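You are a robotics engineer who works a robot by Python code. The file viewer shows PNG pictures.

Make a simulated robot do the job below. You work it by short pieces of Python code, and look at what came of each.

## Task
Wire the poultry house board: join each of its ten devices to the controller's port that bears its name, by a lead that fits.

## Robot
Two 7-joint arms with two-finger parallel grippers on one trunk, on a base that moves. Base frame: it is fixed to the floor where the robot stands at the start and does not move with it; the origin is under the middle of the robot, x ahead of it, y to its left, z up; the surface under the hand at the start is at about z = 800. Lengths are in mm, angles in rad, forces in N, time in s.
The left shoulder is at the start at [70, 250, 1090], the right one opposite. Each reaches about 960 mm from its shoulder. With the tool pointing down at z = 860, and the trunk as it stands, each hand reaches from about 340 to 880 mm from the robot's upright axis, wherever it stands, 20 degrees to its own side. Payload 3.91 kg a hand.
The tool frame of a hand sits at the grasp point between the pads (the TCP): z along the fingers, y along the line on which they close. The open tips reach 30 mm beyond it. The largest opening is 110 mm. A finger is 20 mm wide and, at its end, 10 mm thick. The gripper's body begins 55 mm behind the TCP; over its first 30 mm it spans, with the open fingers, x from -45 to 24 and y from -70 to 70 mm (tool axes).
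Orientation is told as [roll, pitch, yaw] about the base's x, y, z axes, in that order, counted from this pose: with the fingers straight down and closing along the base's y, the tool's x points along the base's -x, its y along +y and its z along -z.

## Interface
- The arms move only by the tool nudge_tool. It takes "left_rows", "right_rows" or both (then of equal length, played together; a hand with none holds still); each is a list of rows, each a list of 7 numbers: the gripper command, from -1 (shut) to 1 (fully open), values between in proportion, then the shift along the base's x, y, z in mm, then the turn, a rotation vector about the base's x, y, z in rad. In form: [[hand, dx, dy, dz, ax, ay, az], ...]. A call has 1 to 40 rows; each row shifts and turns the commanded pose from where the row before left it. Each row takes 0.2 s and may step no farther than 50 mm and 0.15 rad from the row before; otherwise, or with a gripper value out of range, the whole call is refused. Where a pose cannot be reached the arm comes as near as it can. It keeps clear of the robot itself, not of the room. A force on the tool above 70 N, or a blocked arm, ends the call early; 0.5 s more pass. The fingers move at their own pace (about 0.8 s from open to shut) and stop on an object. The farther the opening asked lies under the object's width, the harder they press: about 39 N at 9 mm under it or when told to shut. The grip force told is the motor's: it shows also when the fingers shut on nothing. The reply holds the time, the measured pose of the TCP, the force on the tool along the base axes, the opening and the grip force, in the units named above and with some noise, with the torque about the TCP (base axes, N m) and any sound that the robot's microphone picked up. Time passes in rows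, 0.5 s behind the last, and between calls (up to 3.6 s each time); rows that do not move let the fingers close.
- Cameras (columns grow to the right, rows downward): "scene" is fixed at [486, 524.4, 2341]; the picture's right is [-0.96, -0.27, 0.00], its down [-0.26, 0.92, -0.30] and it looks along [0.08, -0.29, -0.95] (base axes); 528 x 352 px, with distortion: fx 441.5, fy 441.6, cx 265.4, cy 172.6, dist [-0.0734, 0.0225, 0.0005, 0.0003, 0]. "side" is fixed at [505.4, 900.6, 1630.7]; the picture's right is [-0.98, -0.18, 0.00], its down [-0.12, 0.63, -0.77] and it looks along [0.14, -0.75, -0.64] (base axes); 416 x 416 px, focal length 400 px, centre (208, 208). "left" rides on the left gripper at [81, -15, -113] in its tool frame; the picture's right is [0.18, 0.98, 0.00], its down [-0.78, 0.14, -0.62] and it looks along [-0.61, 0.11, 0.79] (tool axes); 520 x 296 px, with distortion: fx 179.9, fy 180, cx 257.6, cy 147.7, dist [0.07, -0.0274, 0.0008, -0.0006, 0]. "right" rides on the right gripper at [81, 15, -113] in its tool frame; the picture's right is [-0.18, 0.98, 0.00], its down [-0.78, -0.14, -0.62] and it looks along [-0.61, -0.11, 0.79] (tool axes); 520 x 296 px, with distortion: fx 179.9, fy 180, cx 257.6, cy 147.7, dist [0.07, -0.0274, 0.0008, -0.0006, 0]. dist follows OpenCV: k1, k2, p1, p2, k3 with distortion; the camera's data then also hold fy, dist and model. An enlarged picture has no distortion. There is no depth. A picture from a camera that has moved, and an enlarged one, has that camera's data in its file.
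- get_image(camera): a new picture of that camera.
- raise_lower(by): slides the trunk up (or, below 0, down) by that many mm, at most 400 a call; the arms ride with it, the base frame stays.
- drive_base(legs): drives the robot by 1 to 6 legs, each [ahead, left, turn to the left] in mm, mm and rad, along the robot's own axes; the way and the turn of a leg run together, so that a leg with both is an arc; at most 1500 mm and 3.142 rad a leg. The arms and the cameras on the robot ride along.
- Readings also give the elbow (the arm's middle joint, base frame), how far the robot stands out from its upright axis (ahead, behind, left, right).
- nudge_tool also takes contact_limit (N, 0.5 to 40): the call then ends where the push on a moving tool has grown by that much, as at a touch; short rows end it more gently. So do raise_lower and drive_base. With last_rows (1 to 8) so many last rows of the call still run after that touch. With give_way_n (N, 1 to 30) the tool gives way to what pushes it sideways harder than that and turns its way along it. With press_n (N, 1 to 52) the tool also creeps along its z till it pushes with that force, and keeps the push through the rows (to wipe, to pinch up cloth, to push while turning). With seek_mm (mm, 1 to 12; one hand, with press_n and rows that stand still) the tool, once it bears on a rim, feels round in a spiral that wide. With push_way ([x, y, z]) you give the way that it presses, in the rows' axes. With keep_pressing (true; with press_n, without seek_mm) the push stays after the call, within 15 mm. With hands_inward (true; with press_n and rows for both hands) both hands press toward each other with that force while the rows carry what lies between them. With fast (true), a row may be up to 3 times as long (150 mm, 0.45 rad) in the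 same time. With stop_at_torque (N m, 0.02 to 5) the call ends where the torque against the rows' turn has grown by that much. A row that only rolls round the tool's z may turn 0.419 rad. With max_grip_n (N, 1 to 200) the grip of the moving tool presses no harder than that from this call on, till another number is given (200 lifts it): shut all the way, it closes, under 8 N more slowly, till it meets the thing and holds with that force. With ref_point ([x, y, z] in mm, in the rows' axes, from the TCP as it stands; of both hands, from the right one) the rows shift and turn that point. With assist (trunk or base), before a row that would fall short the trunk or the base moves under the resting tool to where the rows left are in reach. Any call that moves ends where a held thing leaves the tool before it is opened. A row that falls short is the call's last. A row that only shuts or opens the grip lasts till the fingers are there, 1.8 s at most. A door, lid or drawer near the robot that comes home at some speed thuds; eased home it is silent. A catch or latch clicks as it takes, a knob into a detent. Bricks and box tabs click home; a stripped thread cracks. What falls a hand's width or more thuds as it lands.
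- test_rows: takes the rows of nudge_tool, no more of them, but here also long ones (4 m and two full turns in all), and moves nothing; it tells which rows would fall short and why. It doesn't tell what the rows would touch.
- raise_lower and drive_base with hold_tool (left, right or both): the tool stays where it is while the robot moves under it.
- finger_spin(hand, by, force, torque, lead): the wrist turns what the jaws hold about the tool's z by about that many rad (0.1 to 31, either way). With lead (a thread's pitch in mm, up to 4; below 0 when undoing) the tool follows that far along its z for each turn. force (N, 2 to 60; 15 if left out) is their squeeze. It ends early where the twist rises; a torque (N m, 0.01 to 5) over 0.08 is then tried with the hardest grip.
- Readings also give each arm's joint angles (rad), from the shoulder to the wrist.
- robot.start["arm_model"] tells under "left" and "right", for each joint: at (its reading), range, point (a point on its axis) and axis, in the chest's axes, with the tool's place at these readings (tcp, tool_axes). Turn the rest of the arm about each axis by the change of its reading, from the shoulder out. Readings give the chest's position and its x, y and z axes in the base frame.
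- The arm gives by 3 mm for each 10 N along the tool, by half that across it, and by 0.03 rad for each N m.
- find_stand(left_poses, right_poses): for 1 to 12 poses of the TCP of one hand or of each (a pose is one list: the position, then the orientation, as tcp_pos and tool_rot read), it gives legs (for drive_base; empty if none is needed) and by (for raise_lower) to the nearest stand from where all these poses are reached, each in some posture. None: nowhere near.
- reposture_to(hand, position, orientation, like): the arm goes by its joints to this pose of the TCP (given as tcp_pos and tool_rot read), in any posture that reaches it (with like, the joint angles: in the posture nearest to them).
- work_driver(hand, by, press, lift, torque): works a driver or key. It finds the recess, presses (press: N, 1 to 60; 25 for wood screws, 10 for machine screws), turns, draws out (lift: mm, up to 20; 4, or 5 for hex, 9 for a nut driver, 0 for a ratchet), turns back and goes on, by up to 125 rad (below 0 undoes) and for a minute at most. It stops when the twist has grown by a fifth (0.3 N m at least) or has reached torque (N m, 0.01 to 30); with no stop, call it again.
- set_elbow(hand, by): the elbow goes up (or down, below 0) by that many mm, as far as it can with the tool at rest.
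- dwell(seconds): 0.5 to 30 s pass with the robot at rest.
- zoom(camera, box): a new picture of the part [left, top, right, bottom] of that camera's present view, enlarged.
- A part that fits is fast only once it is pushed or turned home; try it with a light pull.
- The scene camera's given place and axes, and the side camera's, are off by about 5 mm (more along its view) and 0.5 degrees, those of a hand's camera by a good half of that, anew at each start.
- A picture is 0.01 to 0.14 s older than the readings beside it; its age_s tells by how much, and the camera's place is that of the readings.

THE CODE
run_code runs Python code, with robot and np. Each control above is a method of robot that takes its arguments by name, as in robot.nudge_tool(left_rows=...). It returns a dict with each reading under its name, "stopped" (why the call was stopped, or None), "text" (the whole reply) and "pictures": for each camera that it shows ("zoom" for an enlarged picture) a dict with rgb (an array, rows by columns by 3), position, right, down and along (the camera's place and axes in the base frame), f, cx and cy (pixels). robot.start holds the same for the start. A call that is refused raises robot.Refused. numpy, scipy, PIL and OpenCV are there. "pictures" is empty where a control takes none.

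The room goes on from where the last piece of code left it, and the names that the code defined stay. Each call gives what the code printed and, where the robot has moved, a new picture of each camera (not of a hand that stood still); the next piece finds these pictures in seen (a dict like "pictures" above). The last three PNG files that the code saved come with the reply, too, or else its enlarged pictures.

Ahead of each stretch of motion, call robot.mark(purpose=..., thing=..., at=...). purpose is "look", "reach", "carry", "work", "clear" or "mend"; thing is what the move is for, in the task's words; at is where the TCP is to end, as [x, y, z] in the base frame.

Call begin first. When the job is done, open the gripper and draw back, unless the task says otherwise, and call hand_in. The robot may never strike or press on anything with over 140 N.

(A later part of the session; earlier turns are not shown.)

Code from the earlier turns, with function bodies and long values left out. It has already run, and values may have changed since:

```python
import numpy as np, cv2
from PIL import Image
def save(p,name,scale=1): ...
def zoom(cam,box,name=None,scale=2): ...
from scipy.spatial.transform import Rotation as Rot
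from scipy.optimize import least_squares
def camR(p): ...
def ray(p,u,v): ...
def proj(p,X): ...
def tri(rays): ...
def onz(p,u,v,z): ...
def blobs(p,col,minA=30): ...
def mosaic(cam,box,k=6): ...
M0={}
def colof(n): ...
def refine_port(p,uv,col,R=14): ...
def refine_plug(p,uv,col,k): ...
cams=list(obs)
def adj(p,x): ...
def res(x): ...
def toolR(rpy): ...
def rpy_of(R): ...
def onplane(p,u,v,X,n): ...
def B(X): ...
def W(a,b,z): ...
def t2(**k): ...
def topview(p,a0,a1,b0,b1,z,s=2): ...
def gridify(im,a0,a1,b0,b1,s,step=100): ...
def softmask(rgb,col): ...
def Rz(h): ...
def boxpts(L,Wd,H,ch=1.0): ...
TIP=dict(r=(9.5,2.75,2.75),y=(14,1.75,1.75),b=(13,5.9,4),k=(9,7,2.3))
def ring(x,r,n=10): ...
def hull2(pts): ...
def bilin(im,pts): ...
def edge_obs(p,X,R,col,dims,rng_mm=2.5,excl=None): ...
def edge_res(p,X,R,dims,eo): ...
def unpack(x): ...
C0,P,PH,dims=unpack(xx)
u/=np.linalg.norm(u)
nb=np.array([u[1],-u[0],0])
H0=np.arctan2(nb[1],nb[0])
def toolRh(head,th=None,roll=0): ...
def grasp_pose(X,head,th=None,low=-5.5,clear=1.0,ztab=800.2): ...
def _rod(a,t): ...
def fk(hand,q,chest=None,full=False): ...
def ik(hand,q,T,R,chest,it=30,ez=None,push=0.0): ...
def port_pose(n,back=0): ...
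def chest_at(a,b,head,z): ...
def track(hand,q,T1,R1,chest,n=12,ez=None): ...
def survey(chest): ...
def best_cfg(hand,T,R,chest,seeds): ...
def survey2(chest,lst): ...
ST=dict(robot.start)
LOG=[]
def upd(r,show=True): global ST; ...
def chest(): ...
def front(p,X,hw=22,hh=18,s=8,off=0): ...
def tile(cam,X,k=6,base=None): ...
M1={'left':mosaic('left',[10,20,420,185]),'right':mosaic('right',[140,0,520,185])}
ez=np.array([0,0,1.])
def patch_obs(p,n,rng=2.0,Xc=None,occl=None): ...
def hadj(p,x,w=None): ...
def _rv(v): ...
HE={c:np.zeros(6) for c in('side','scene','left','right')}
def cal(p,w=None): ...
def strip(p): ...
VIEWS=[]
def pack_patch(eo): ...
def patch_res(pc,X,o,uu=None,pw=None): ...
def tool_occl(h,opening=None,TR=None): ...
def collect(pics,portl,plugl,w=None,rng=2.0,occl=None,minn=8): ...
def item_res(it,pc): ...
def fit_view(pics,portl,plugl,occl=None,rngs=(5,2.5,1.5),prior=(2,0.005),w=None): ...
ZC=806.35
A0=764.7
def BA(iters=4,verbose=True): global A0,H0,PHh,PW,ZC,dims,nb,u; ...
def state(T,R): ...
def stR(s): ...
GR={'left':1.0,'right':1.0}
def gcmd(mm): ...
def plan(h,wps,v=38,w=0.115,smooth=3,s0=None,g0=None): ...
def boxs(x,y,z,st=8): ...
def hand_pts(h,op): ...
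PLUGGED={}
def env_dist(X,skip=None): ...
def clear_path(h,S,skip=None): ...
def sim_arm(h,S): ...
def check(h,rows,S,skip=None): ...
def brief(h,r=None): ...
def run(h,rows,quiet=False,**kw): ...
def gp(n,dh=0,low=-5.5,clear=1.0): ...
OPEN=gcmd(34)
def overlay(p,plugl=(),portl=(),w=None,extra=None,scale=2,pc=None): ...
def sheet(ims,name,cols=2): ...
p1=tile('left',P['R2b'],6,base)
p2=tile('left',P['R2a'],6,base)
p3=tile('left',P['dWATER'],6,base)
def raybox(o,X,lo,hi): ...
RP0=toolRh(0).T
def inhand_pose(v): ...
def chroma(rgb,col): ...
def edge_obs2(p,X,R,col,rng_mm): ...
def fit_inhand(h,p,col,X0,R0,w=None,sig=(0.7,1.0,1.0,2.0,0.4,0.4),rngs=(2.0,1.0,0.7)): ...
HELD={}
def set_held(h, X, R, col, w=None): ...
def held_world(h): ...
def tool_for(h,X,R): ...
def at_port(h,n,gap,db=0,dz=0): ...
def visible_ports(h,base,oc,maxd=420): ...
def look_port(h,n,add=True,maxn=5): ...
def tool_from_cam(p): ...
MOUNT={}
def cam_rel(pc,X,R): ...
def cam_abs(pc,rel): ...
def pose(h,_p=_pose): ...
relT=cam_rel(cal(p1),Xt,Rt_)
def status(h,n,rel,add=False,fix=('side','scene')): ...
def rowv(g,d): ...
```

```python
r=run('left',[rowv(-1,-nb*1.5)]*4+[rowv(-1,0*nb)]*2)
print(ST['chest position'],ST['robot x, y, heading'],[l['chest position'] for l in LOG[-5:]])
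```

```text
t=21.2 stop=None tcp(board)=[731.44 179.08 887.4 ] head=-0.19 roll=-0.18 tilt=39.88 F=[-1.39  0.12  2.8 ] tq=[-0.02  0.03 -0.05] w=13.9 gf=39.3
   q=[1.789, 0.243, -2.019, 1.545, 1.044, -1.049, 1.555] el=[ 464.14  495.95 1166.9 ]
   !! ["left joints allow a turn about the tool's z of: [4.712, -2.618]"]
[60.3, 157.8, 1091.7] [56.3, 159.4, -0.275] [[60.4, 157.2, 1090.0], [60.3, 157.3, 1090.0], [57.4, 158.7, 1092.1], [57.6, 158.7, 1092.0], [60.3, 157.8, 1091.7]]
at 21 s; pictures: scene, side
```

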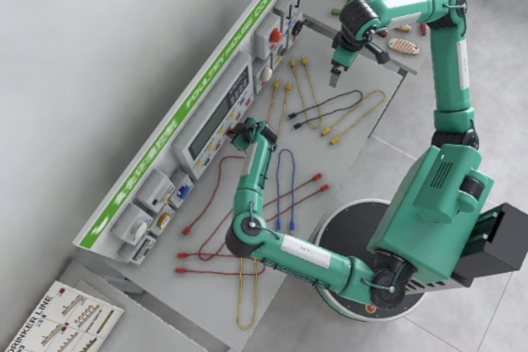

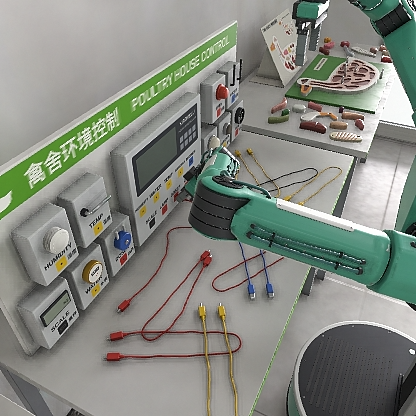

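```python
r=run('left',[rowv(-1,-nb*1.0)]*2+[rowv(-1,0*nb)]*2)
_=status('left','cDOSER',relT)
```

```text
t=22.1 stop=None tcp(board)=[732.71 179.75 888.4 ] head=-0.14 roll=-0.17 tilt=40.34 F=[ 4.26 -1.8   1.8 ] tq=[-0.01 -0.15 -0.09] w=13.9 gf=38.9
   q=[1.791, 0.246, -2.019, 1.552, 1.033, -1.049, 1.566] el=[ 463.56  495.78 1167.7 ]
   !! ["left joints allow a turn about the tool's z of: [4.712, -2.618]"]
view [ 0.28 -0.99 -1.49] [1.26 0.06 0.09] [('cFAN', 28), ('cLAMP', 28), ('cSIREN', 28)] 0.4338418151941118
inhand n 33 rms 0.71 v [-0.04 -0.09  0.08 -1.13  0.09 -0.  ] tool [ 2.06 -0.89 29.89] rot vs nominal [-0.12 -0.97  0.14]
rigid front-port [-0.65  0.02 -0.07] tip-port [ 8.85  0.01 -0.04] rot [-0.3  -0.18 -0.09]
fit front-port [-0.69 -0.05  0.28] tip-port [ 8.81 -0.04  0.5 ] rot [-0.3  -1.31  0.01]
at 22 s; pictures: scene, side, a.png
```

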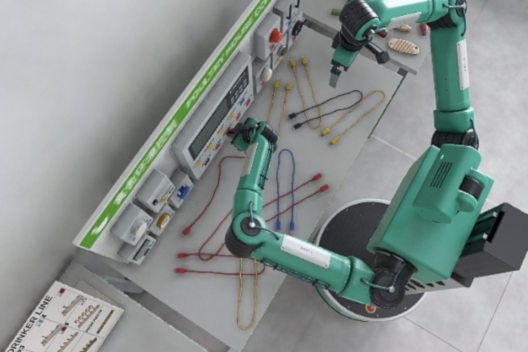

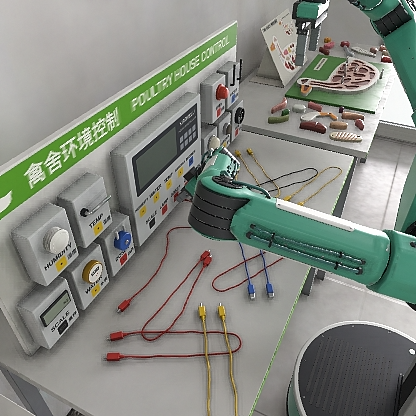

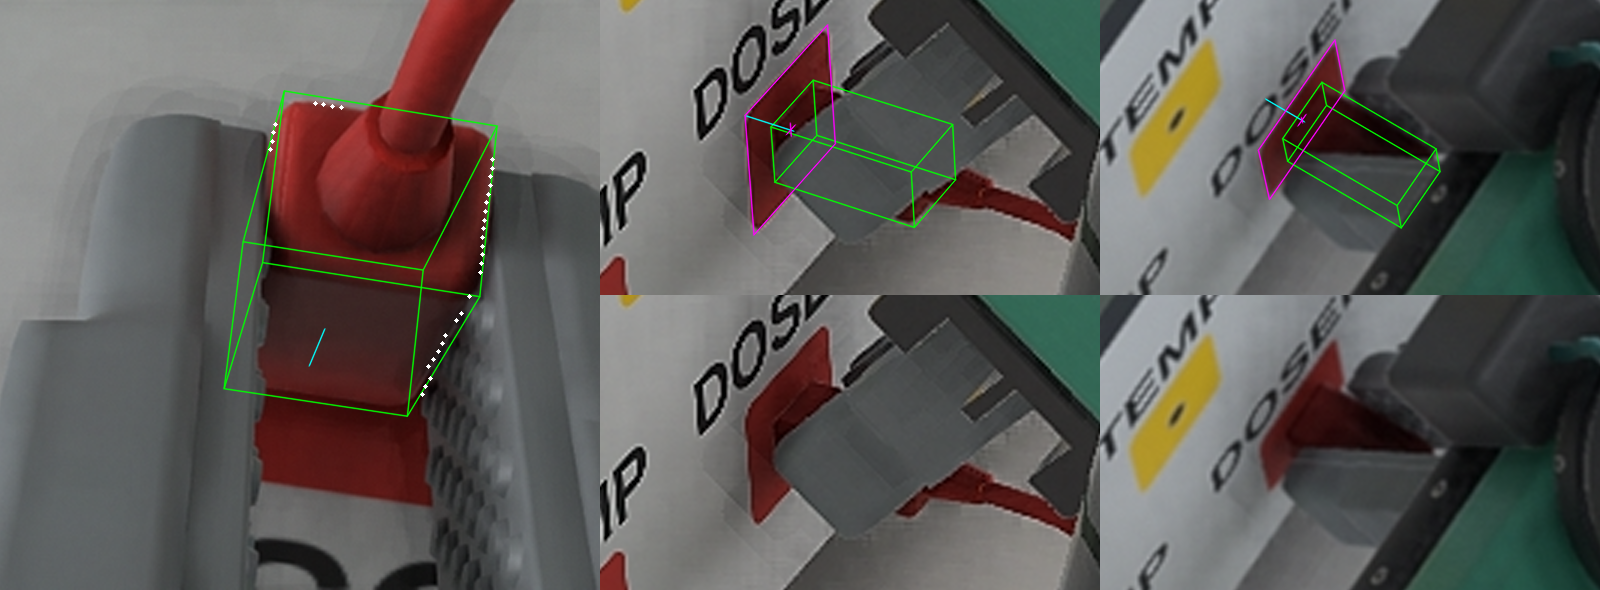

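```python
PLUGGED['cDOSER']='R2b'
def fit_plug(picsw,X,hd,col,rngs=(4,2.5,1.5),sig=(5,5,.2),dm=None,occl=None,z=None):
    """picsw: list of calibrated pictures"""
    dm=dims if dm is None else dm; z=ZC if z is None else z
    v=np.array([X[0],X[1],hd]); v0=v.copy()
    for rg in rngs:
        EO=[(pc,edge_obs(pc,np.array([v[0],v[1],z]),Rz(v[2]),col,dm,rg)) for pc in picsw]
        f=lambda v:np.concatenate([edge_res(pc,np.array([v[0],v[1],z]),Rz(v[2]),dm,eo)/1.0 for pc,eo in EO]+[(v-v0)/sig])
        s=least_squares(f,v,loss='soft_l1'); v=s.x
    return np.array([v[0],v[1],z]),v[2],[len(eo) for _,eo in EO],np.sqrt(np.mean(s.fun**2))
def crop(im,c,w,h):
    x0=int(min(max(c[0]-w/2,0),max(im.shape[1]-w,0))); y0=int(min(max(c[1]-h/2,0),max(im.shape[0]-h,0))); return im[y0:y0+h,x0:x0+w]
def locate(n,X=None,hd=None,cs=('side','scene'),rngs=(4,2.5,1.5),name='a.png'):
    X=P[n] if X is None else X; hd=PH[n] if hd is None else hd
    ps=[tile(c,X,6) for c in cs]; X1,h1,cnt,e=fit_plug([cal(p) for p in ps],X,hd,colof(n),rngs)
    print(n,'at',B(X1),round(np.degrees(h1-H0),1),'moved',B(X1-X),round(np.degrees(h1-hd),1),cnt,round(e,2))
    sheet([crop(overlay(p,extra=[(X1,Rz(h1),colof(n))],scale=2),proj(cal(p),X1)*2,600,500) for p in ps],name)
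    return X1,h1
X1,h1=locate('R2a')
for dh in(0,-6,-10):
    T,R=grasp_pose(X1,h1+np.radians(dh),clear=1.0,ztab=ZC-dims[2]/2); print(dh,B(T),clear_path('left',[np.r_[state(T,R),OPEN]]))
```

```text
R2a at [701.84 553.95 805.65] 81.3 moved [-0.11  0.05  0.  ] 0.3 [40, 39] 0.11
0 [699.25 537.02 829.98] {'f_table': (1.0, 0), 'f_face': (34.9, 0), 'f_knob': (71.4, 0), 'f_plugged': (340.0, 0), 'b_table': (22.7, 0), 'b_face': (13.8, 0), 'b_knob': (0.0, 0), 'b_plugged': (174.0, 0)}
-6 [697.49 537.38 829.98] {'f_table': (1.0, 0), 'f_face': (34.4, 0), 'f_knob': (72.6, 0), 'f_plugged': (337.7, 0), 'b_table': (22.7, 0), 'b_face': (18.3, 0), 'b_knob': (0.0, 0), 'b_plugged': (178.3, 0)}
-10 [696.35 537.73 829.98] {'f_table': (1.0, 0), 'f_face': (34.3, 0), 'f_knob': (73.5, 0), 'f_plugged': (336.5, 0), 'b_table': (22.7, 0), 'b_face': (21.7, 0), 'b_knob': (3.1, 0), 'b_plugged': (183.4, 0)}
at 22 s; pictures: a.png
```

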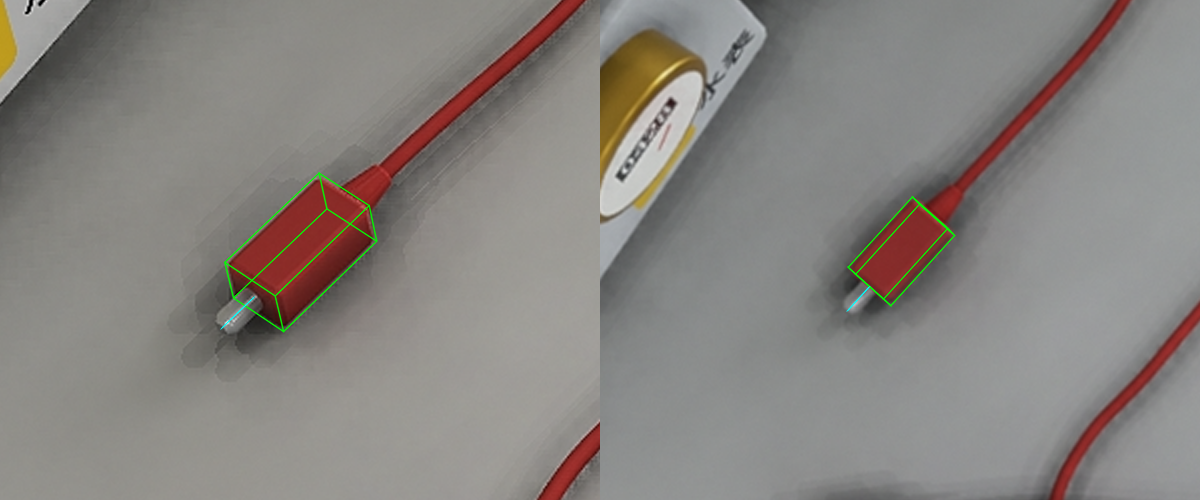

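```python
def sideprofile(p,n,s=6):
    # the picture laid on the level plane through the knob's axis
    c=B(P[n]); aa,bb=np.meshgrid(A0+5-np.arange(50*s)/s,c[1]+45-np.arange(90*s)/s,indexing='ij')
    X=aa[...,None]*nb+bb[...,None]*u+ez*(c[2]+74)
    uv=proj(p,X.reshape(-1,3)).reshape(aa.shape+(2,)).astype(np.float32)
    im=cv2.remap(p['rgb'],uv[...,0],uv[...,1],cv2.INTER_CUBIC)
    for t in range(0,41,10): cv2.line(im,(0,(t+5)*s),(90*s,(t+5)*s),(0,255,0),1)
    for t in range(-40,41,10): cv2.line(im,((45-t)*s,0),((45-t)*s,10),(255,0,0),1)
    return im
C0={c:cal(M0[c]) for c in cams}; C1={c:cal(M1[c]) for c in M1}
sheet([sideprofile(p,n) for n in('dDOSER','dLAMP','dAMM','dFAN') for p in(C0['scene'],C1['left'],C0['right'])],'a.png',3)
```

```text
at 22 s; pictures: a.png
```

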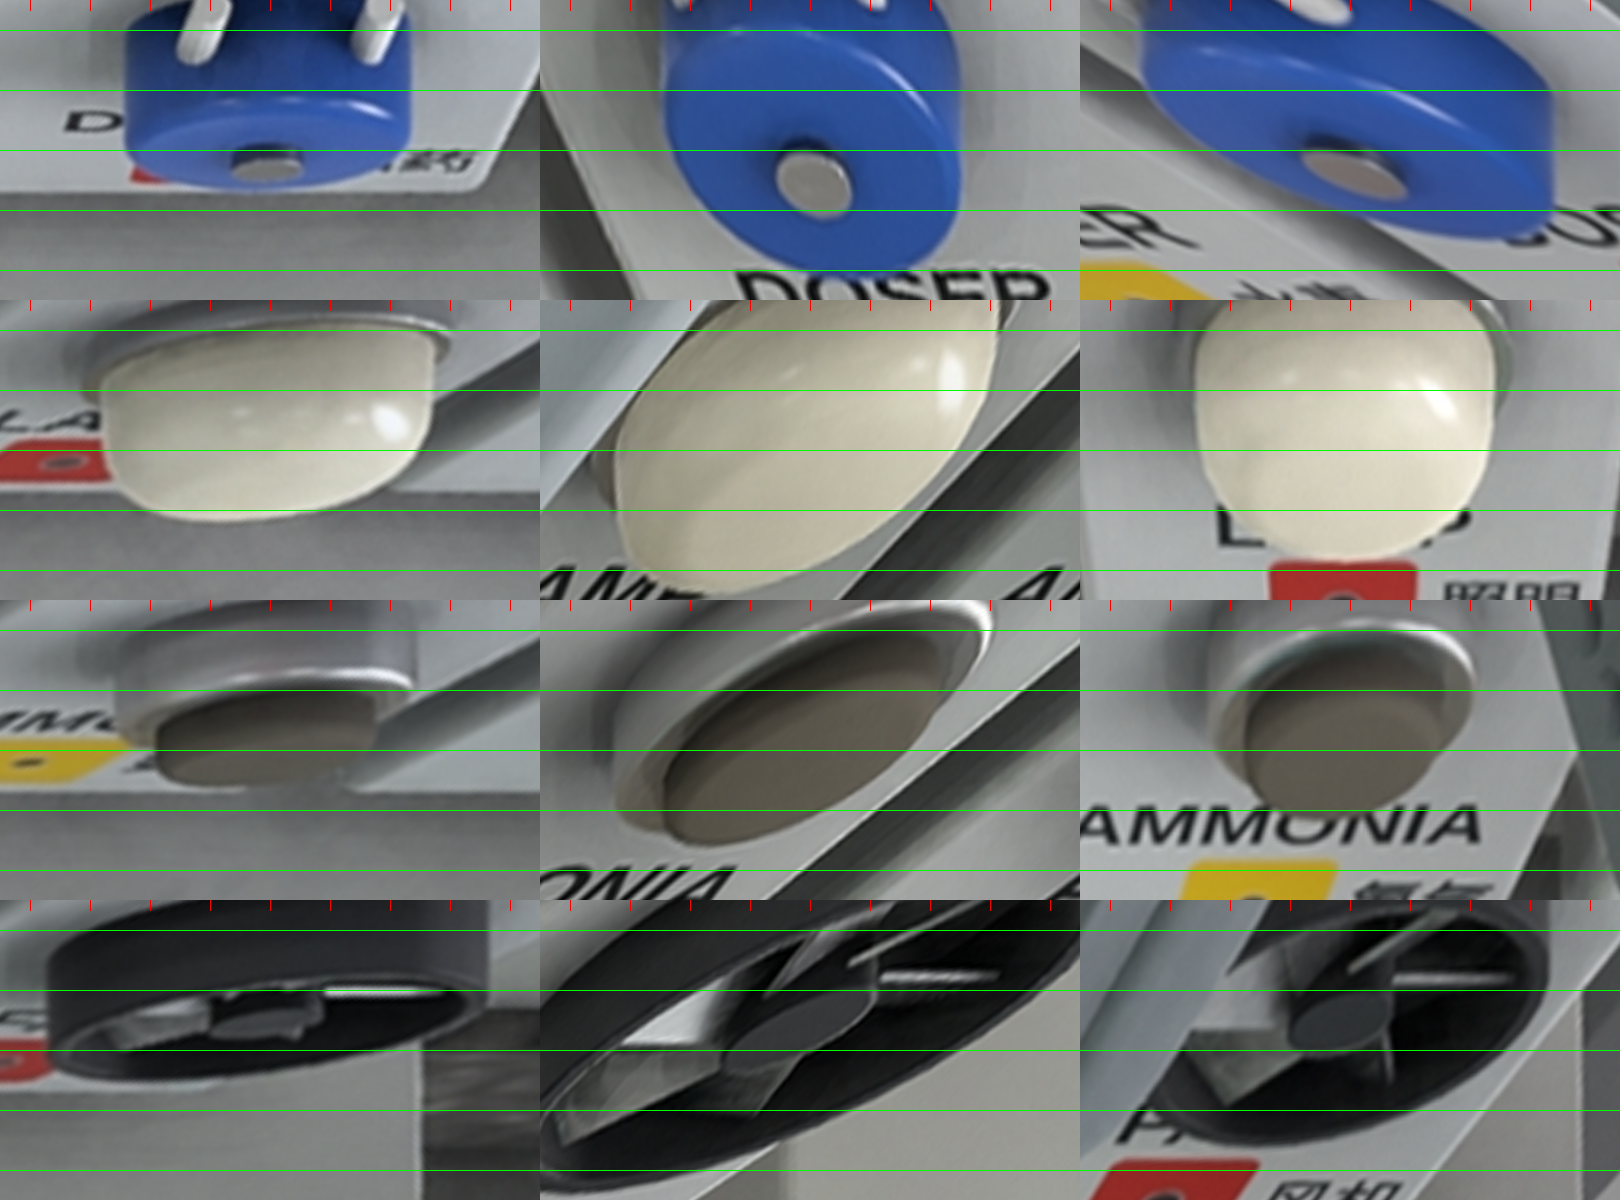

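```python
KN={'dSCALE':[(48,7)],'dFAN':[(35,18)],'dAMM':[(23,14),(18,22)],'dWATER':[(26,19)],'dSIREN':[(28,6),(22,30)],'dDOSER':[(25,20),(7,23),(46,10)],'dLAMP':[(26,27)],'dHUM':[(27,22)],'dTEMP':[(42,24)],'dMODEM':[(65,16)]}
def env_dist(X,skip=None):
    q=B(X); out={}
    out['table']=(q[:,2]-(ZC-dims[2]/2)).min()
    m=q[:,2]<1300
    out['face']=(A0-q[m,0]).min() if m.any() else 999
    d=999
    for n,l in KN.items():
        c=B(P[n])
        for rad,ln in l:
            dr=np.maximum(np.hypot(q[:,1]-c[1],q[:,2]-c[2]-74)-rad,0); da=np.maximum(A0-ln-q[:,0],0); d=min(d,np.hypot(dr,da).min())
    out['knob']=d; d=999
    for n in PLUGGED:
        if n==skip: continue
        c=B(P[n]); dr=np.maximum(np.hypot(q[:,1]-c[1],q[:,2]-c[2])-9,0); da=np.maximum(A0-40-q[:,0],0); d=min(d,np.hypot(dr,da).min())
    out['plugged']=d
    return out
def check(h,rows,S,skip=None):
    c=clear_path(h,S,skip); a=sim_arm(h,S)
    print(len(rows),'rows;',robot.test_rows(**{h+'_rows':rows[:40]})['text'],'|',' '.join(f'{k}={v[0]}@{v[1]}' for k,v in c.items() if v[0]<60),'|',a)
    return c
def leave(h,d=45):
    T,R=pose(h); return (T-R[:,2]*d,R,OPEN,20)
def gpx(X,hd,dh=0,clear=1.4): return grasp_pose(X,hd+np.radians(dh),clear=clear,ztab=ZC-dims[2]/2)
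T,R=gpx(P['R2a'],PH['R2a'],-9); Th=T+ez*45-nb*6
rows,S=plan('left',[leave('left'),(Th+ez*25-nb*45-u*30,R,OPEN),(Th,R,OPEN,22)],g0=OPEN)
check('left',rows,S,'cDOSER'); print(clear_path('left',[np.r_[state(T,R),OPEN]]))
robot.mark(purpose='clear',thing='red plug in the controller DOSER port',at=leave('left')[0].tolist())
r=run('left',[rowv(OPEN,0*nb)],quiet=True)
robot.mark(purpose='reach',thing='red lead for the doser, second plug',at=T.tolist())
r=run('left',rows); print(B(Th))
```

```text
18 rows; every row is in reach | f_table=46.4@18 f_face=5.1@0 f_knob=40.4@18 b_face=23.0@0 b_knob=14.0@18 | {'q': array([ 1.83,  0.66, -2.15,  1.56,  1.19, -1.54,  2.19]), 'margin': np.float64(0.39), 'elbow_min': 1164, 'err': np.float64(0.0), 'elbow': array([ 399.,  650., 1164.])}
{'f_table': (1.4, 0), 'f_face': (34.2, 0), 'f_knob': (72.3, 0), 'f_plugged': (336.6, 0), 'b_table': (23.1, 0), 'b_face': (21.0, 0), 'b_knob': (8.8, 0), 'b_plugged': (182.4, 0)}
t=27.7 stop=None tcp(board)=[687.76 537.36 874.2 ] head=72.01 roll=0.04 tilt=39.71 F=[0.4  0.43 1.2 ] tq=[ 0.02 -0.   -0.01] w=34.0 gf=0.1
   q=[1.827, 0.675, -2.14, 1.581, 1.182, -1.546, 2.197] el=[ 397.42  657.43 1164.2 ]
   !! ["left joints allow a turn about the tool's z of: [5.236, -0.873]"]
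[690.64 537.61 875.38]
at 28 s; pictures: scene, left, side
```

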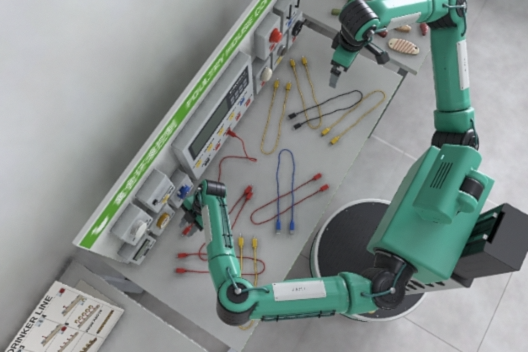

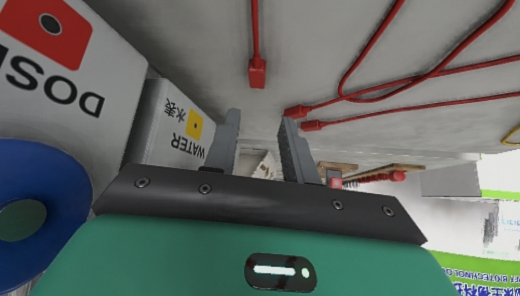

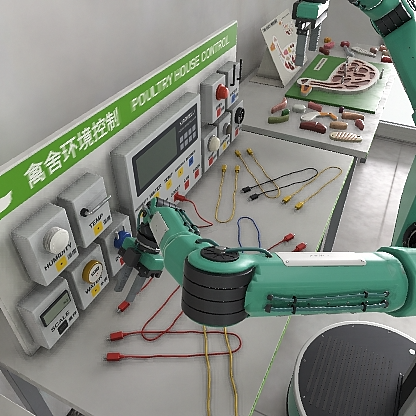

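```python
for h,sy in(('left',-1),('right',1)):
    al=np.array([-0.606,-sy*0.109,0.788]); rt=np.array([-sy*0.1778,0.9841,0]); Rm=camR(dict(right=rt,down=np.cross(al,rt),along=al))
    print(1e3*Rot.from_matrix(Rm@MOUNT[h][0].T).as_rotvec()); MOUNT[h]=(Rm,np.array([81.5,sy*15.,-112.]))
def true_tool(p,w=None):
    q=hadj(p,np.zeros(6),w); q['cam']=p['cam']; return tool_from_cam(q)
w1,_,_=fit_view([p2,p3],['dWATER'],['R2a'],prior=(1,.002),rngs=(2,1.5))
T,R=true_tool(p1,w1); Xp,Rp=cam_abs(cal(p1,w1),relT)
low=T+R@[10,0,30]
print(w1,'plug in tool',R.T@(Xp-T),'plug z',Xp[2]-ZC,'low corner above table',low[2]-(ZC-dims[2]/2),np.degrees(state(T,R)[3:]-[H0,0,0]),np.degrees(Rot.from_matrix(RP0.T@R.T@Rp).as_rotvec()))
```

```text
[ 0.2  -0.55 -0.96]
[0.67 1.69 0.93]
[-0.04 -0.08 -0.76 -0.    0.   -0.  ] plug in tool [ 0.76 -0.73 28.99] plug z 0.5017383236256592 low corner above table -0.11071690840890369 [ 86.16   0.11 -39.73] [-0.09  0.02  0.05]
at 28 s; pictures: none, as the robot has not moved
```

```python
MOUNT['left']=(MOUNT['left'][0],np.array([81.5,-14.27,-112.]))
def hidden_by_hand(h,p,Q,T,R,g):
    o=R.T@(p['position']-T); Q=R.T@(Q-T)
    if raybox(o,Q,np.array([-26,-60,-130]),np.array([26,60,-53])): return True
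    return any(raybox(o,Q,np.array([-12,min(s*(g-2),s*(g+17)),-60]),np.array([12,max(s*(g-2),s*(g+17)),33])) for s in(-1,1))
def look_hover(h,n,maxn=3,add=False,psig=(.6,.6,.03),dm=None,z=None,name='a.png'):
    dm=dims if dm is None else dm; z=ZC if z is None else z
    base=robot.get_image(camera=h)['pictures'][h]; T,R=pose(h); g=ST[h+'_grip_width']/2; col=colof(n)
    oc=lambda p,Q:hidden_by_hand(h,p,Q,T,R,g)
    vp=[m for m in visible_ports(h,base,oc,330) if np.linalg.norm(P[m]-base['position'])>110][:maxn]
    pp=tile(h,P[n],6,base); pics=[tile(h,P[m],6,base) for m in vp]
    v0=np.r_[np.zeros(6),P[n][:2],PH[n]]; v=v0.copy(); sg=np.r_[1.2,1.2,1.2,.002,.002,.002,psig]
    XR=lambda v:(np.array([v[6],v[7],z]),Rz(v[8]))
    for rg in(4,2.2,1.2):
        items=collect(pics,vp,[],v[:6],rg,oc); eo=edge_obs(cal(pp,v[:6]),*XR(v),col,dm,rg)
        f=lambda v:np.concatenate([item_res(it,cal(it[0],v[:6]))/1.5 for it in items]+[edge_res(cal(pp,v[:6]),*XR(v),dm,eo)/1.5,(v-v0)/sg])
        s=least_squares(f,v,loss='soft_l1',x_scale=sg); v=s.x
    w=v[:6]; X,Rp=XR(v); Tt,Rt=true_tool(pp,w)
    print('hover',n,'w',w[:3],w[3:]*1e3,[(i[2],len(i[3]['k'])) for i in items],len(eo),'rms',np.sqrt(np.mean(s.fun**2)).round(2),'plug moved',B(X-P[n]),np.degrees(v[8]-PH[n]).round(1),'true-read',B(Tt-T))
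    if add: VIEWS.append(dict(cam=h,items=items+[(strip(pp),'plug',n,eo)],w=w))
    Image.fromarray(overlay(pp,extra=[(X,Rp,col)],w=w,scale=1.3)).save(name)
    return dict(X=X,hd=v[8],T=Tt,R=Rt,w=w,n=n,z=z)
def grasp(h,hv,dh=0,clear=0.6,side=None):
    T,R=gpx(hv['X'],hv['hd'],dh,clear); s0=state(hv['T'],hv['R'])
    rows,S=plan(h,[(T+ez*14,R,GR[h],16),(T,R,GR[h],10)],s0=s0)
    c=clear_path(h,S); print({k:v for k,v in c.items() if v[0]<25})
    rows+=[rowv(GR[h],0*nb),rowv(-1,0*nb)]
    r=run(h,rows); return r
REL={}
def look_held(h,hv,sig=(1.0,1.2,1.0,2.0,0.4,0.4),name='b.png'):
    base=robot.get_image(camera=h)['pictures'][h]; col=colof(hv['n'])
    p=tile(h,hv['X'],6,base); w=hv['w']; T,R=true_tool(p,w); hd=state(T,R)[3]
    X0=hv['X']-R[:,1]*((hv['X']-T)@R[:,1]); R0=Rz(hd)
    X,Rp,im=fit_inhand(h,p,col,X0,R0,w,sig=sig); Image.fromarray(im[:,150:900]).save(name)
    pc=cal(p,w); REL[h]=cam_rel(pc,X,Rp); HELD[h]=dict(x=R.T@(X-T),R=R.T@Rp,col=col)
    print('held: rel',REL[h][0],'tool',HELD[h]['x'],'rot',np.degrees(Rot.from_matrix(RP0.T@HELD[h]['R']).as_rotvec()),'tilt',-np.degrees(state(T,R)[5]).round(2)); return p
hv=look_hover('left','R2a',add=True)
r=grasp('left',hv,dh=-9)
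ph=look_held('left',hv)
```

```text
hover R2a w [ 1.04 -0.83 -0.48] [ 0.48  1.45 -0.61] [('dDOSER', 9), ('dWATER', 28)] 35 rms 0.49 plug moved [-0.15 -0.32  0.  ] 0.1 true-read [ 0.85 -0.34  0.12]
{'f_table': (0.6, 6), 'b_table': (22.3, 6), 'b_face': (21.1, 6), 'b_knob': (8.7, 4)}
t=29.7 stop=None tcp(board)=[695.43 538.92 830.3 ] head=72.04 roll=-0.13 tilt=40.05 F=[-0.41 -0.01  1.2 ] tq=[0.   0.03 0.02] w=13.8 gf=38.9
   q=[1.765, 0.642, -2.169, 1.529, 1.154, -1.489, 2.227] el=[ 407.34  645.29 1139.  ]
   !! ["left joints allow a turn about the tool's z of: [5.236, -0.873]"]
inhand n 49 rms 0.59 v [ 1.1   0.04 -0.44  1.2   0.01 -0.02] tool [ 3.13 -1.56 30.15] rot vs nominal [0.11 1.25 0.07]
held: rel [  2.43 -23.18 155.59] tool [ 1.93  0.04 30.11] rot [0.05 1.21 0.01] tilt 40.01
at 30 s; pictures: scene, left, side, a.png, b.png
```

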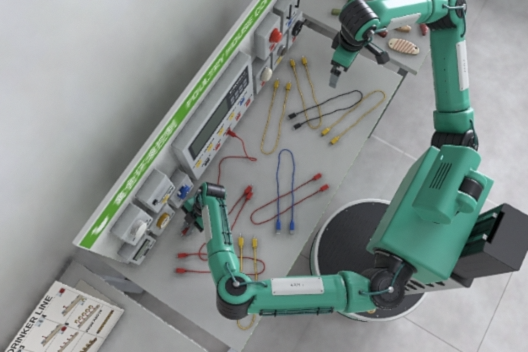

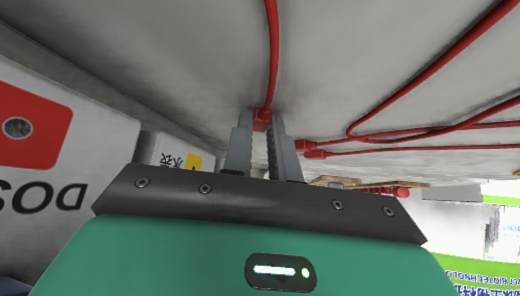

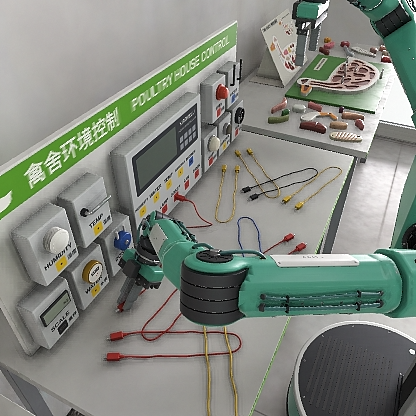

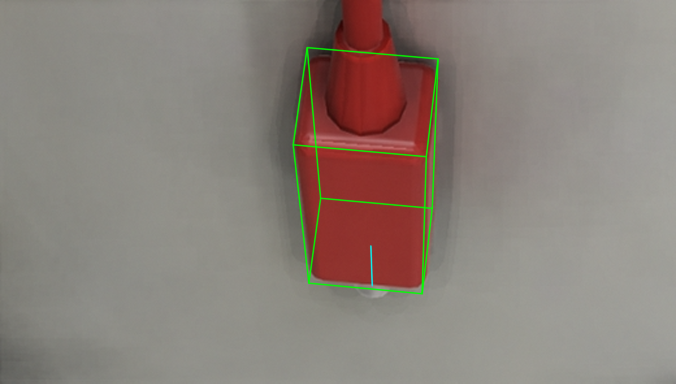

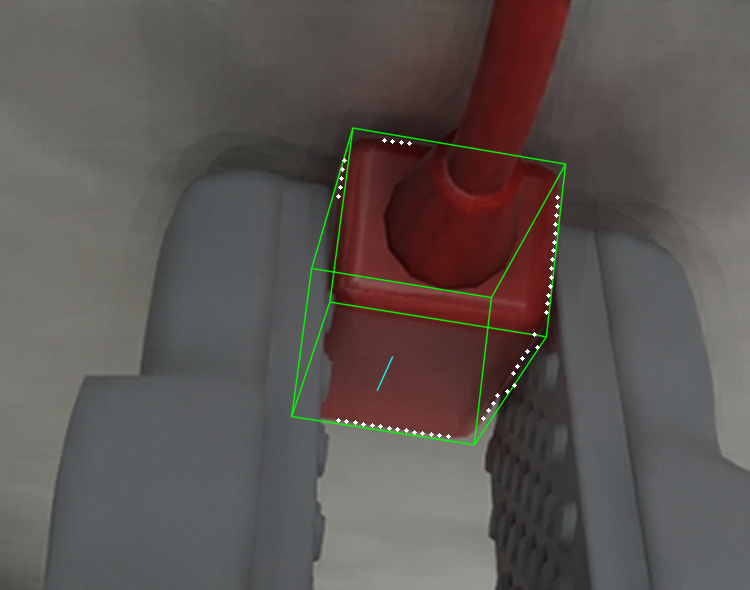

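```python
def pre_pose(h,n,tipgap=7): return at_port(h,n,TIP[colof(n)][0]+tipgap)
T,R=pose('left'); Tp,Rp=pre_pose('left','dDOSER')
rows,S=plan('left',[(T+ez*40-nb*15,R,-1,20),(Tp-nb*38+ez*5+u*5,toolRh(H0+np.radians(6)),-1),(Tp,Rp,-1,16)],v=32,w=.12)
check('left',rows,S)
robot.mark(purpose='carry',thing='red lead to the DOSER device port',at=at_port('left','dDOSER',0)[0].tolist())
r=run('left',rows)
def look_pre(h,n,add=True,name='a.png',maxn=4):
    pics,vp,w=look_port(h,n,add=add,maxn=maxn); col=colof(n); pc=cal(pics[0],w); X,R=cam_abs(pc,REL[h])
    Xf,Rf,im=fit_inhand(h,pics[0],col,X,R,w,sig=(.2,.5,.5,.5,.2,.2),rngs=(1.0,.7))
    tp=X+R[:,0]*(dims[0]/2+TIP[col][0]); tf=Xf+Rf[:,0]*(dims[0]/2+TIP[col][0])
    print('tip-port',B(tp-P[n]),'refit',B(tf-P[n]),'rot',np.degrees(Rot.from_matrix(Rz(H0).T@R).as_rotvec()))
    Image.fromarray(overlay(pics[0],portl=[n],extra=[(X,R,col)],w=w,scale=2)[:,150:900]).save(name)
    T,Rt=true_tool(pics[0],w); return dict(X=X,R=R,tip=tp,T=T,Rt=Rt,n=n,w=w)
lp=look_pre('left','dDOSER')
```

```text
17 rows; every row is in reach | f_table=1.3@0 f_face=21.3@17 f_knob=22.0@17 b_table=23.0@0 b_face=22.3@0 b_knob=10.4@0 | {'q': array([ 1.9 ,  0.81, -2.22,  1.78,  0.94, -0.78,  1.33]), 'margin': np.float64(0.35), 'elbow_min': 1139, 'err': np.float64(0.0), 'elbow': array([ 356.,  698., 1171.])}
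t=33.6 stop=None tcp(board)=[716.38 456.09 874.5 ] head=-0.20 roll=-0.17 tilt=41.31 F=[-0.73  0.   -0.1 ] tq=[-0.03 -0.01  0.01] w=13.8 gf=39.4
   q=[1.84, 0.845, -2.133, 1.789, 0.916, -0.826, 1.3] el=[ 350.49  707.78 1159.2 ]
   !! ["left joints allow a turn about the tool's z of: [4.538, -1.92]"]
view [ 0.87 -0.69 -0.74] [ 1.55  3.01 -1.6 ] [('cSCALE', 28), ('dWATER', 28), ('cWATER', 26), ('cLAMP', 19)] 0.54790776627345
rms 0.198 H0 -15.881 A0 764.87 +- 0.44 rows [ 850.78 1011.16  863.9   933.98] zc 805.17 +- [0.96] dims [27.45 14.37 12.16] pw [14.05 13.04] b(cDOSER) [178.24] [0.53]
left [-2.16 -1.25  6.3 ] [ 0.73 -1.16 -1.9 ] sd [0.31 0.83 0.35] [0.66 0.8  0.61]
right [-0.04 -1.49 -1.22] [ 1.18 -6.94 -3.03] sd [0.59 0.67 0.58] [0.93 0.95 1.01]
w last [array([-0.09,  0.49,  0.32,  0.38, -0.55, -0.56]), array([ 0.48, -0.3 , -0.25, -0.09,  0.34, -0.84]), array([ 0.36, -0.43, -0.77,  1.22,  0.95, -0.8 ])]
inhand n 40 rms 0.86 v [-0.06 -0.07  0.05 -0.32  0.02 -0.06] tool [ 2.33 -0.93 31.26] rot vs nominal [-0.01  1.04  0.23]
tip-port [-5.83 -1.58 -1.36] refit [-5.89 -1.64 -1.19] rot [-0.12  0.05 -0.05]
at 34 s; pictures: scene, left, side, a.png
```

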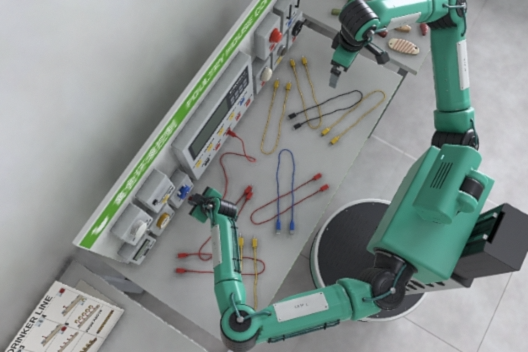

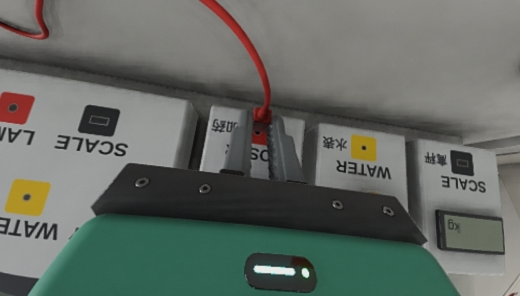

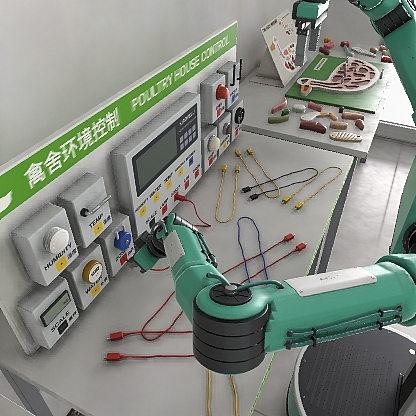

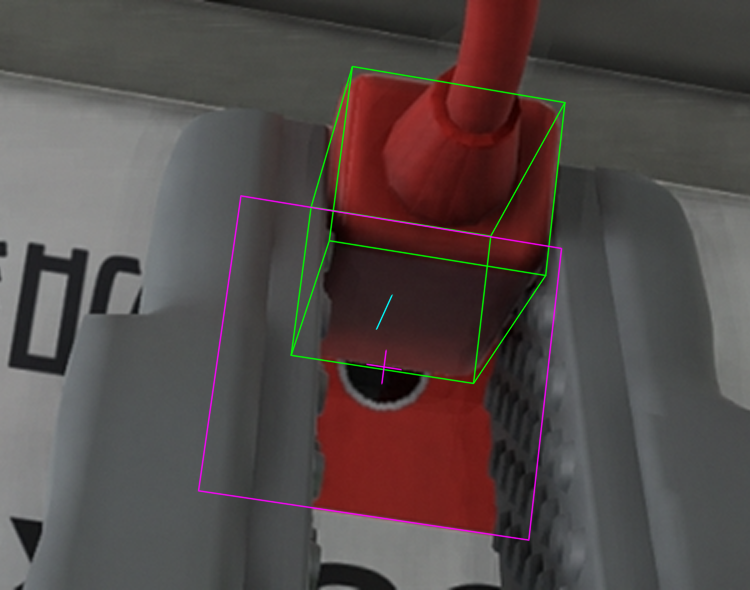

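```python
SIGW=np.array([.9,.9,.9,.002,.002,.002])
def mk_vm(h,he):
    Rm,tm=MOUNT[h]; return (Rm@_rv(he[3:]),tm+Rm@he[:3])
VM={'left':mk_vm('left',np.array([-2.15,-0.52,6.18,0.65e-3,-1.71e-3,-1.69e-3])),'right':mk_vm('right',HE['right'])}
def true_tool(p,w=None):
    pc=cal(p,w); Rm,tm=VM[p['cam']]; Rt=camR(pc)@Rm.T; return pc['position']-Rt@tm,Rt
BA(2); lp['w']=VIEWS[-1]['w']
def enter(h,lp,depth=None,limit=8,rotate=True):
    n=lp['n']; col=colof(n); d=B(P[n]-lp['tip']); depth=TIP[col][0] if depth is None else depth
    rv=Rot.from_matrix(Rz(H0)@lp['R'].T).as_rotvec() if rotate else np.zeros(3)
    if np.linalg.norm(rv)<0.004: rv=np.zeros(3)
    lat=u*d[1]+ez*d[2]-np.cross(rv,lp['tip']-lp['T'])
    a1=max(d[0]-3.0,0)
    rows=[[-1,*(lat*.6+nb*a1*.5),*(rv*.6)],[-1,*(lat*.4+nb*a1*.5),*(rv*.4)]]
    rem=d[0]-a1+depth+2; k=int(np.ceil(rem/1.8))
    rows+=[[-1,*(nb*rem/k),0,0,0]]*k
    robot.mark(purpose='work',thing=THING[h]+' into its port',at=(lp['T']+lat+nb*(d[0]+TIP[col][0])).tolist())
    return run(h,[[float(a) for a in q] for q in rows],contact_limit=limit)
def where(h,n,show=False,name='a.png'):
    pics,vp,w=look_port(h,n,add=False,maxn=3); col=colof(n); pc=cal(pics[0],w); X,R=cam_abs(pc,REL[h])
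    fr=X+R[:,0]*dims[0]/2; tp=fr+R[:,0]*TIP[col][0]
    print('front-port',B(fr-P[n]),'tip-port',B(tp-P[n]),'rot',np.degrees(Rot.from_matrix(Rz(H0).T@R).as_rotvec()))
    if show: Image.fromarray(overlay(pics[0],portl=[n],extra=[(X,R,col)],w=w,scale=2)[:,150:900]).save(name)
    T,Rt=true_tool(pics[0],w); return dict(X=X,R=R,tip=tp,T=T,Rt=Rt,n=n,w=w,front=B(fr-P[n]),dtip=B(tp-P[n]))
import inspect
def look_port(h,n,add=True,maxn=5):
    base=robot.get_image(camera=h)['pictures'][h]; T,R=pose(h)
    def oc2(p,Q):
        o=R.T@(p['position']-T); Q=R.T@(Q-T)
        return raybox(o,Q,np.array([-26,-60,-130]),np.array([26,60,-53])) or raybox(o,Q,np.array([-12,-24,-60]),np.array([12,24,33]))
    vp=[m for m in visible_ports(h,base,oc2,480) if m!=n][:maxn]
    X,Rp=held_world(h)
    pics=[tile(h,np.array([X,P[n]]),6,base)]+[tile(h,P[m],6,base) for m in vp]
    w,items,e=fit_view(pics[1:],vp,[],occl=oc2,prior=(1.2,.002),rngs=(4,2.2,1.2))
    print('view',w[:3],w[3:]*1e3,[(i[2],len(i[3]['k'])) for i in items],e and round(e,2))
    if add and items: VIEWS.append(dict(cam=h,items=items,w=w)); BA(2,False); w=VIEWS[-1]['w']
    return pics,vp,w
THING={'left':'red DOSER plug'}
lp=where('left','dDOSER')
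r=enter('left',lp)
wh=where('left','dDOSER')
```

```text
rms 0.196 H0 -15.883 A0 764.7 +- 0.76 rows [ 851.4  1011.67  864.5   934.54] zc 805.78 +- [1.44] dims [27.44 14.37 12.15] pw [14.05 13.03] b(cDOSER) [178.44] [0.88]
left [-2.08 -0.71  6.08] [ 0.73 -1.04 -1.8 ] sd [0.6  1.2  0.64] [0.93 1.26 0.93]
right [ 0.22 -1.18 -1.31] [ 1.12 -6.21 -2.71] sd [1.03 1.05 1.03] [1.36 1.46 1.54]
w last [array([-0.02,  0.62,  0.35,  0.24, -0.46, -0.83]), array([ 0.71, -0.23, -0.22,  0.28,  0.83, -0.47]), array([ 0.41, -0.53, -0.79,  1.07,  0.76, -0.87])]
view [ 0.31 -0.77 -1.01] [ 0.61 -0.42  0.15] [('cSCALE', 28), ('dWATER', 28), ('cWATER', 28)] 0.3
front-port [-15.2   -1.66  -1.42] tip-port [-5.7  -1.66 -1.41] rot [-0.13 -0.04  0.01]
t=36.0 stop=stopped in row 10 (left hand): the force on the tool changed by as much as was asked; the commanded pose now lies on the row's line, as far along as the tool got tcp(board)=[727.03 455.76 874.6 ] head=0.01 roll=0.00 tilt=41.25 F=[ 0.03 -0.1  -0.2 ] tq=[-0.    0.01  0.04] w=13.8 gf=39.2
   q=[1.857, 0.824, -2.152, 1.756, 0.948, -0.808, 1.285] el=[ 355.86  700.22 1160.5 ]
   !! ["left joints allow a turn about the tool's z of: [4.538, -1.92]", "stopped in row 10 (left hand): the force on the tool changed by as much as was asked; the commanded pose now lies on the row's line, as far along as the tool got"]
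view [-0.29 -1.01 -0.53] [-0.11  0.28  1.79] [('cSCALE', 28), ('dWATER', 28), ('cWATER', 16)] 0.36
front-port [-5.33 -0.06 -0.1 ] tip-port [ 4.17 -0.04 -0.11] rot [0.07 0.04 0.11]
at 36 s; pictures: scene, left, side, 347_zoom.png, 348_zoom.png, 349_zoom.png
```

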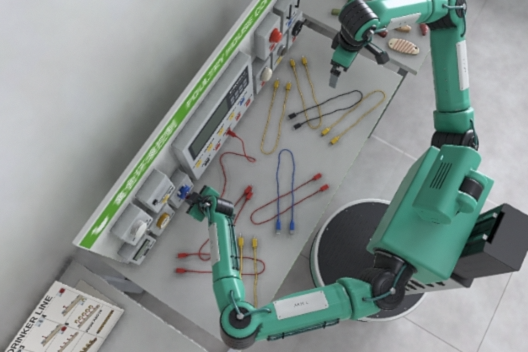

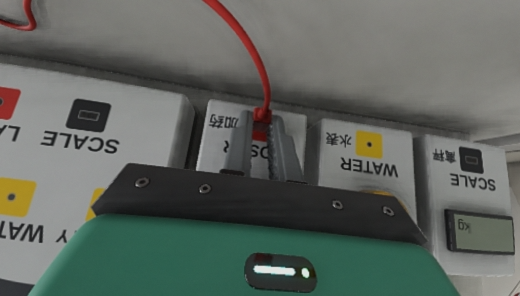

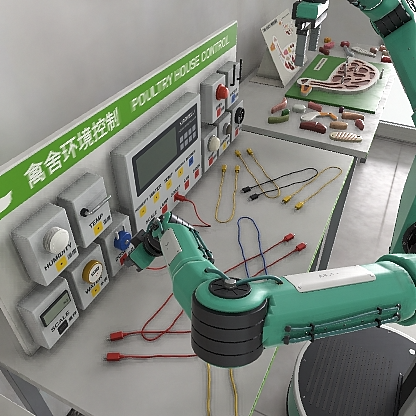

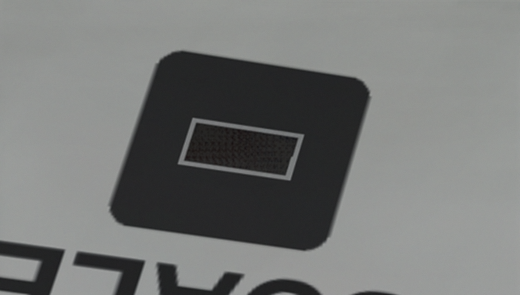

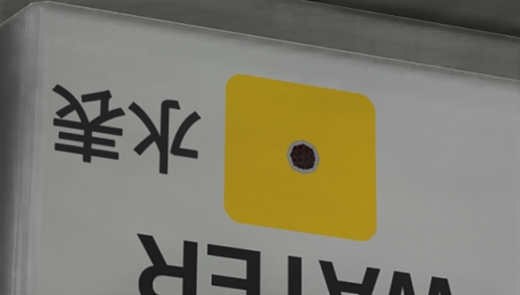

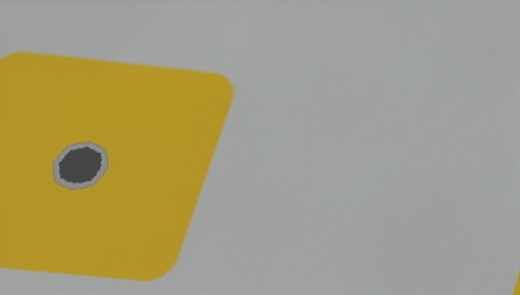

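```python
def Fn(h): return B(np.array(ST[h+'_force']))[0]
def press(h,force=20,nrows=7):
    r=run(h,[[-1,0,0,0,0,0,0]]*nrows,press_n=force,push_way=nb.tolist()); return 'snap' in r['text'] or 'click' in r['text']
def pull(h,k=2.5,want=3.0):
    d=(-Fn(h)+want)/k; m=max(2,int(np.ceil(d/2.2)))
    r=run(h,[rowv(-1,-nb*d/m)]*m+[rowv(-1,0*nb)]*2); print('pulled',round(d,1),'F',Fn(h).round(1)); return Fn(h)
ok=press('left'); print('snap',ok)
if ok:
    pull('left'); wh=where('left','dDOSER',show=True)
```

```text
t=37.8 stop=None tcp(board)=[733.21 456.69 876.5 ] head=0.01 roll=0.00 tilt=40.45 F=[-20.94   2.36   2.3 ] tq=[0.04 0.34 0.04] w=13.8 gf=38.9
   q=[1.852, 0.805, -2.149, 1.717, 0.995, -0.803, 1.244] el=[ 361.42  696.39 1162.3 ]
   !! ["left joints allow a turn about the tool's z of: [4.538, -1.92]", 'heard: snap']
snap True
t=39.3 stop=None tcp(board)=[731.7  456.15 874.9 ] head=-0.05 roll=0.13 tilt=41.42 F=[1.91 0.96 1.2 ] tq=[ 0.03 -0.02  0.02] w=13.8 gf=39.0
   q=[1.847, 0.819, -2.14, 1.742, 0.948, -0.812, 1.278] el=[ 358.32  702.89 1154.8 ]
   !! ["left joints allow a turn about the tool's z of: [4.538, -1.92]"]
pulled 9.6 F 1.9
view [-0.39 -0.64 -1.74] [-0.29  1.4   2.33] [('cSCALE', 28), ('dWATER', 28), ('cWATER', 13)] 0.41
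front-port [-0.49 -0.06 -0.08] tip-port [ 9.01 -0.02 -0.06] rot [ 0.21 -0.13  0.22]
at 39 s; pictures: scene, left, side, a.png
```

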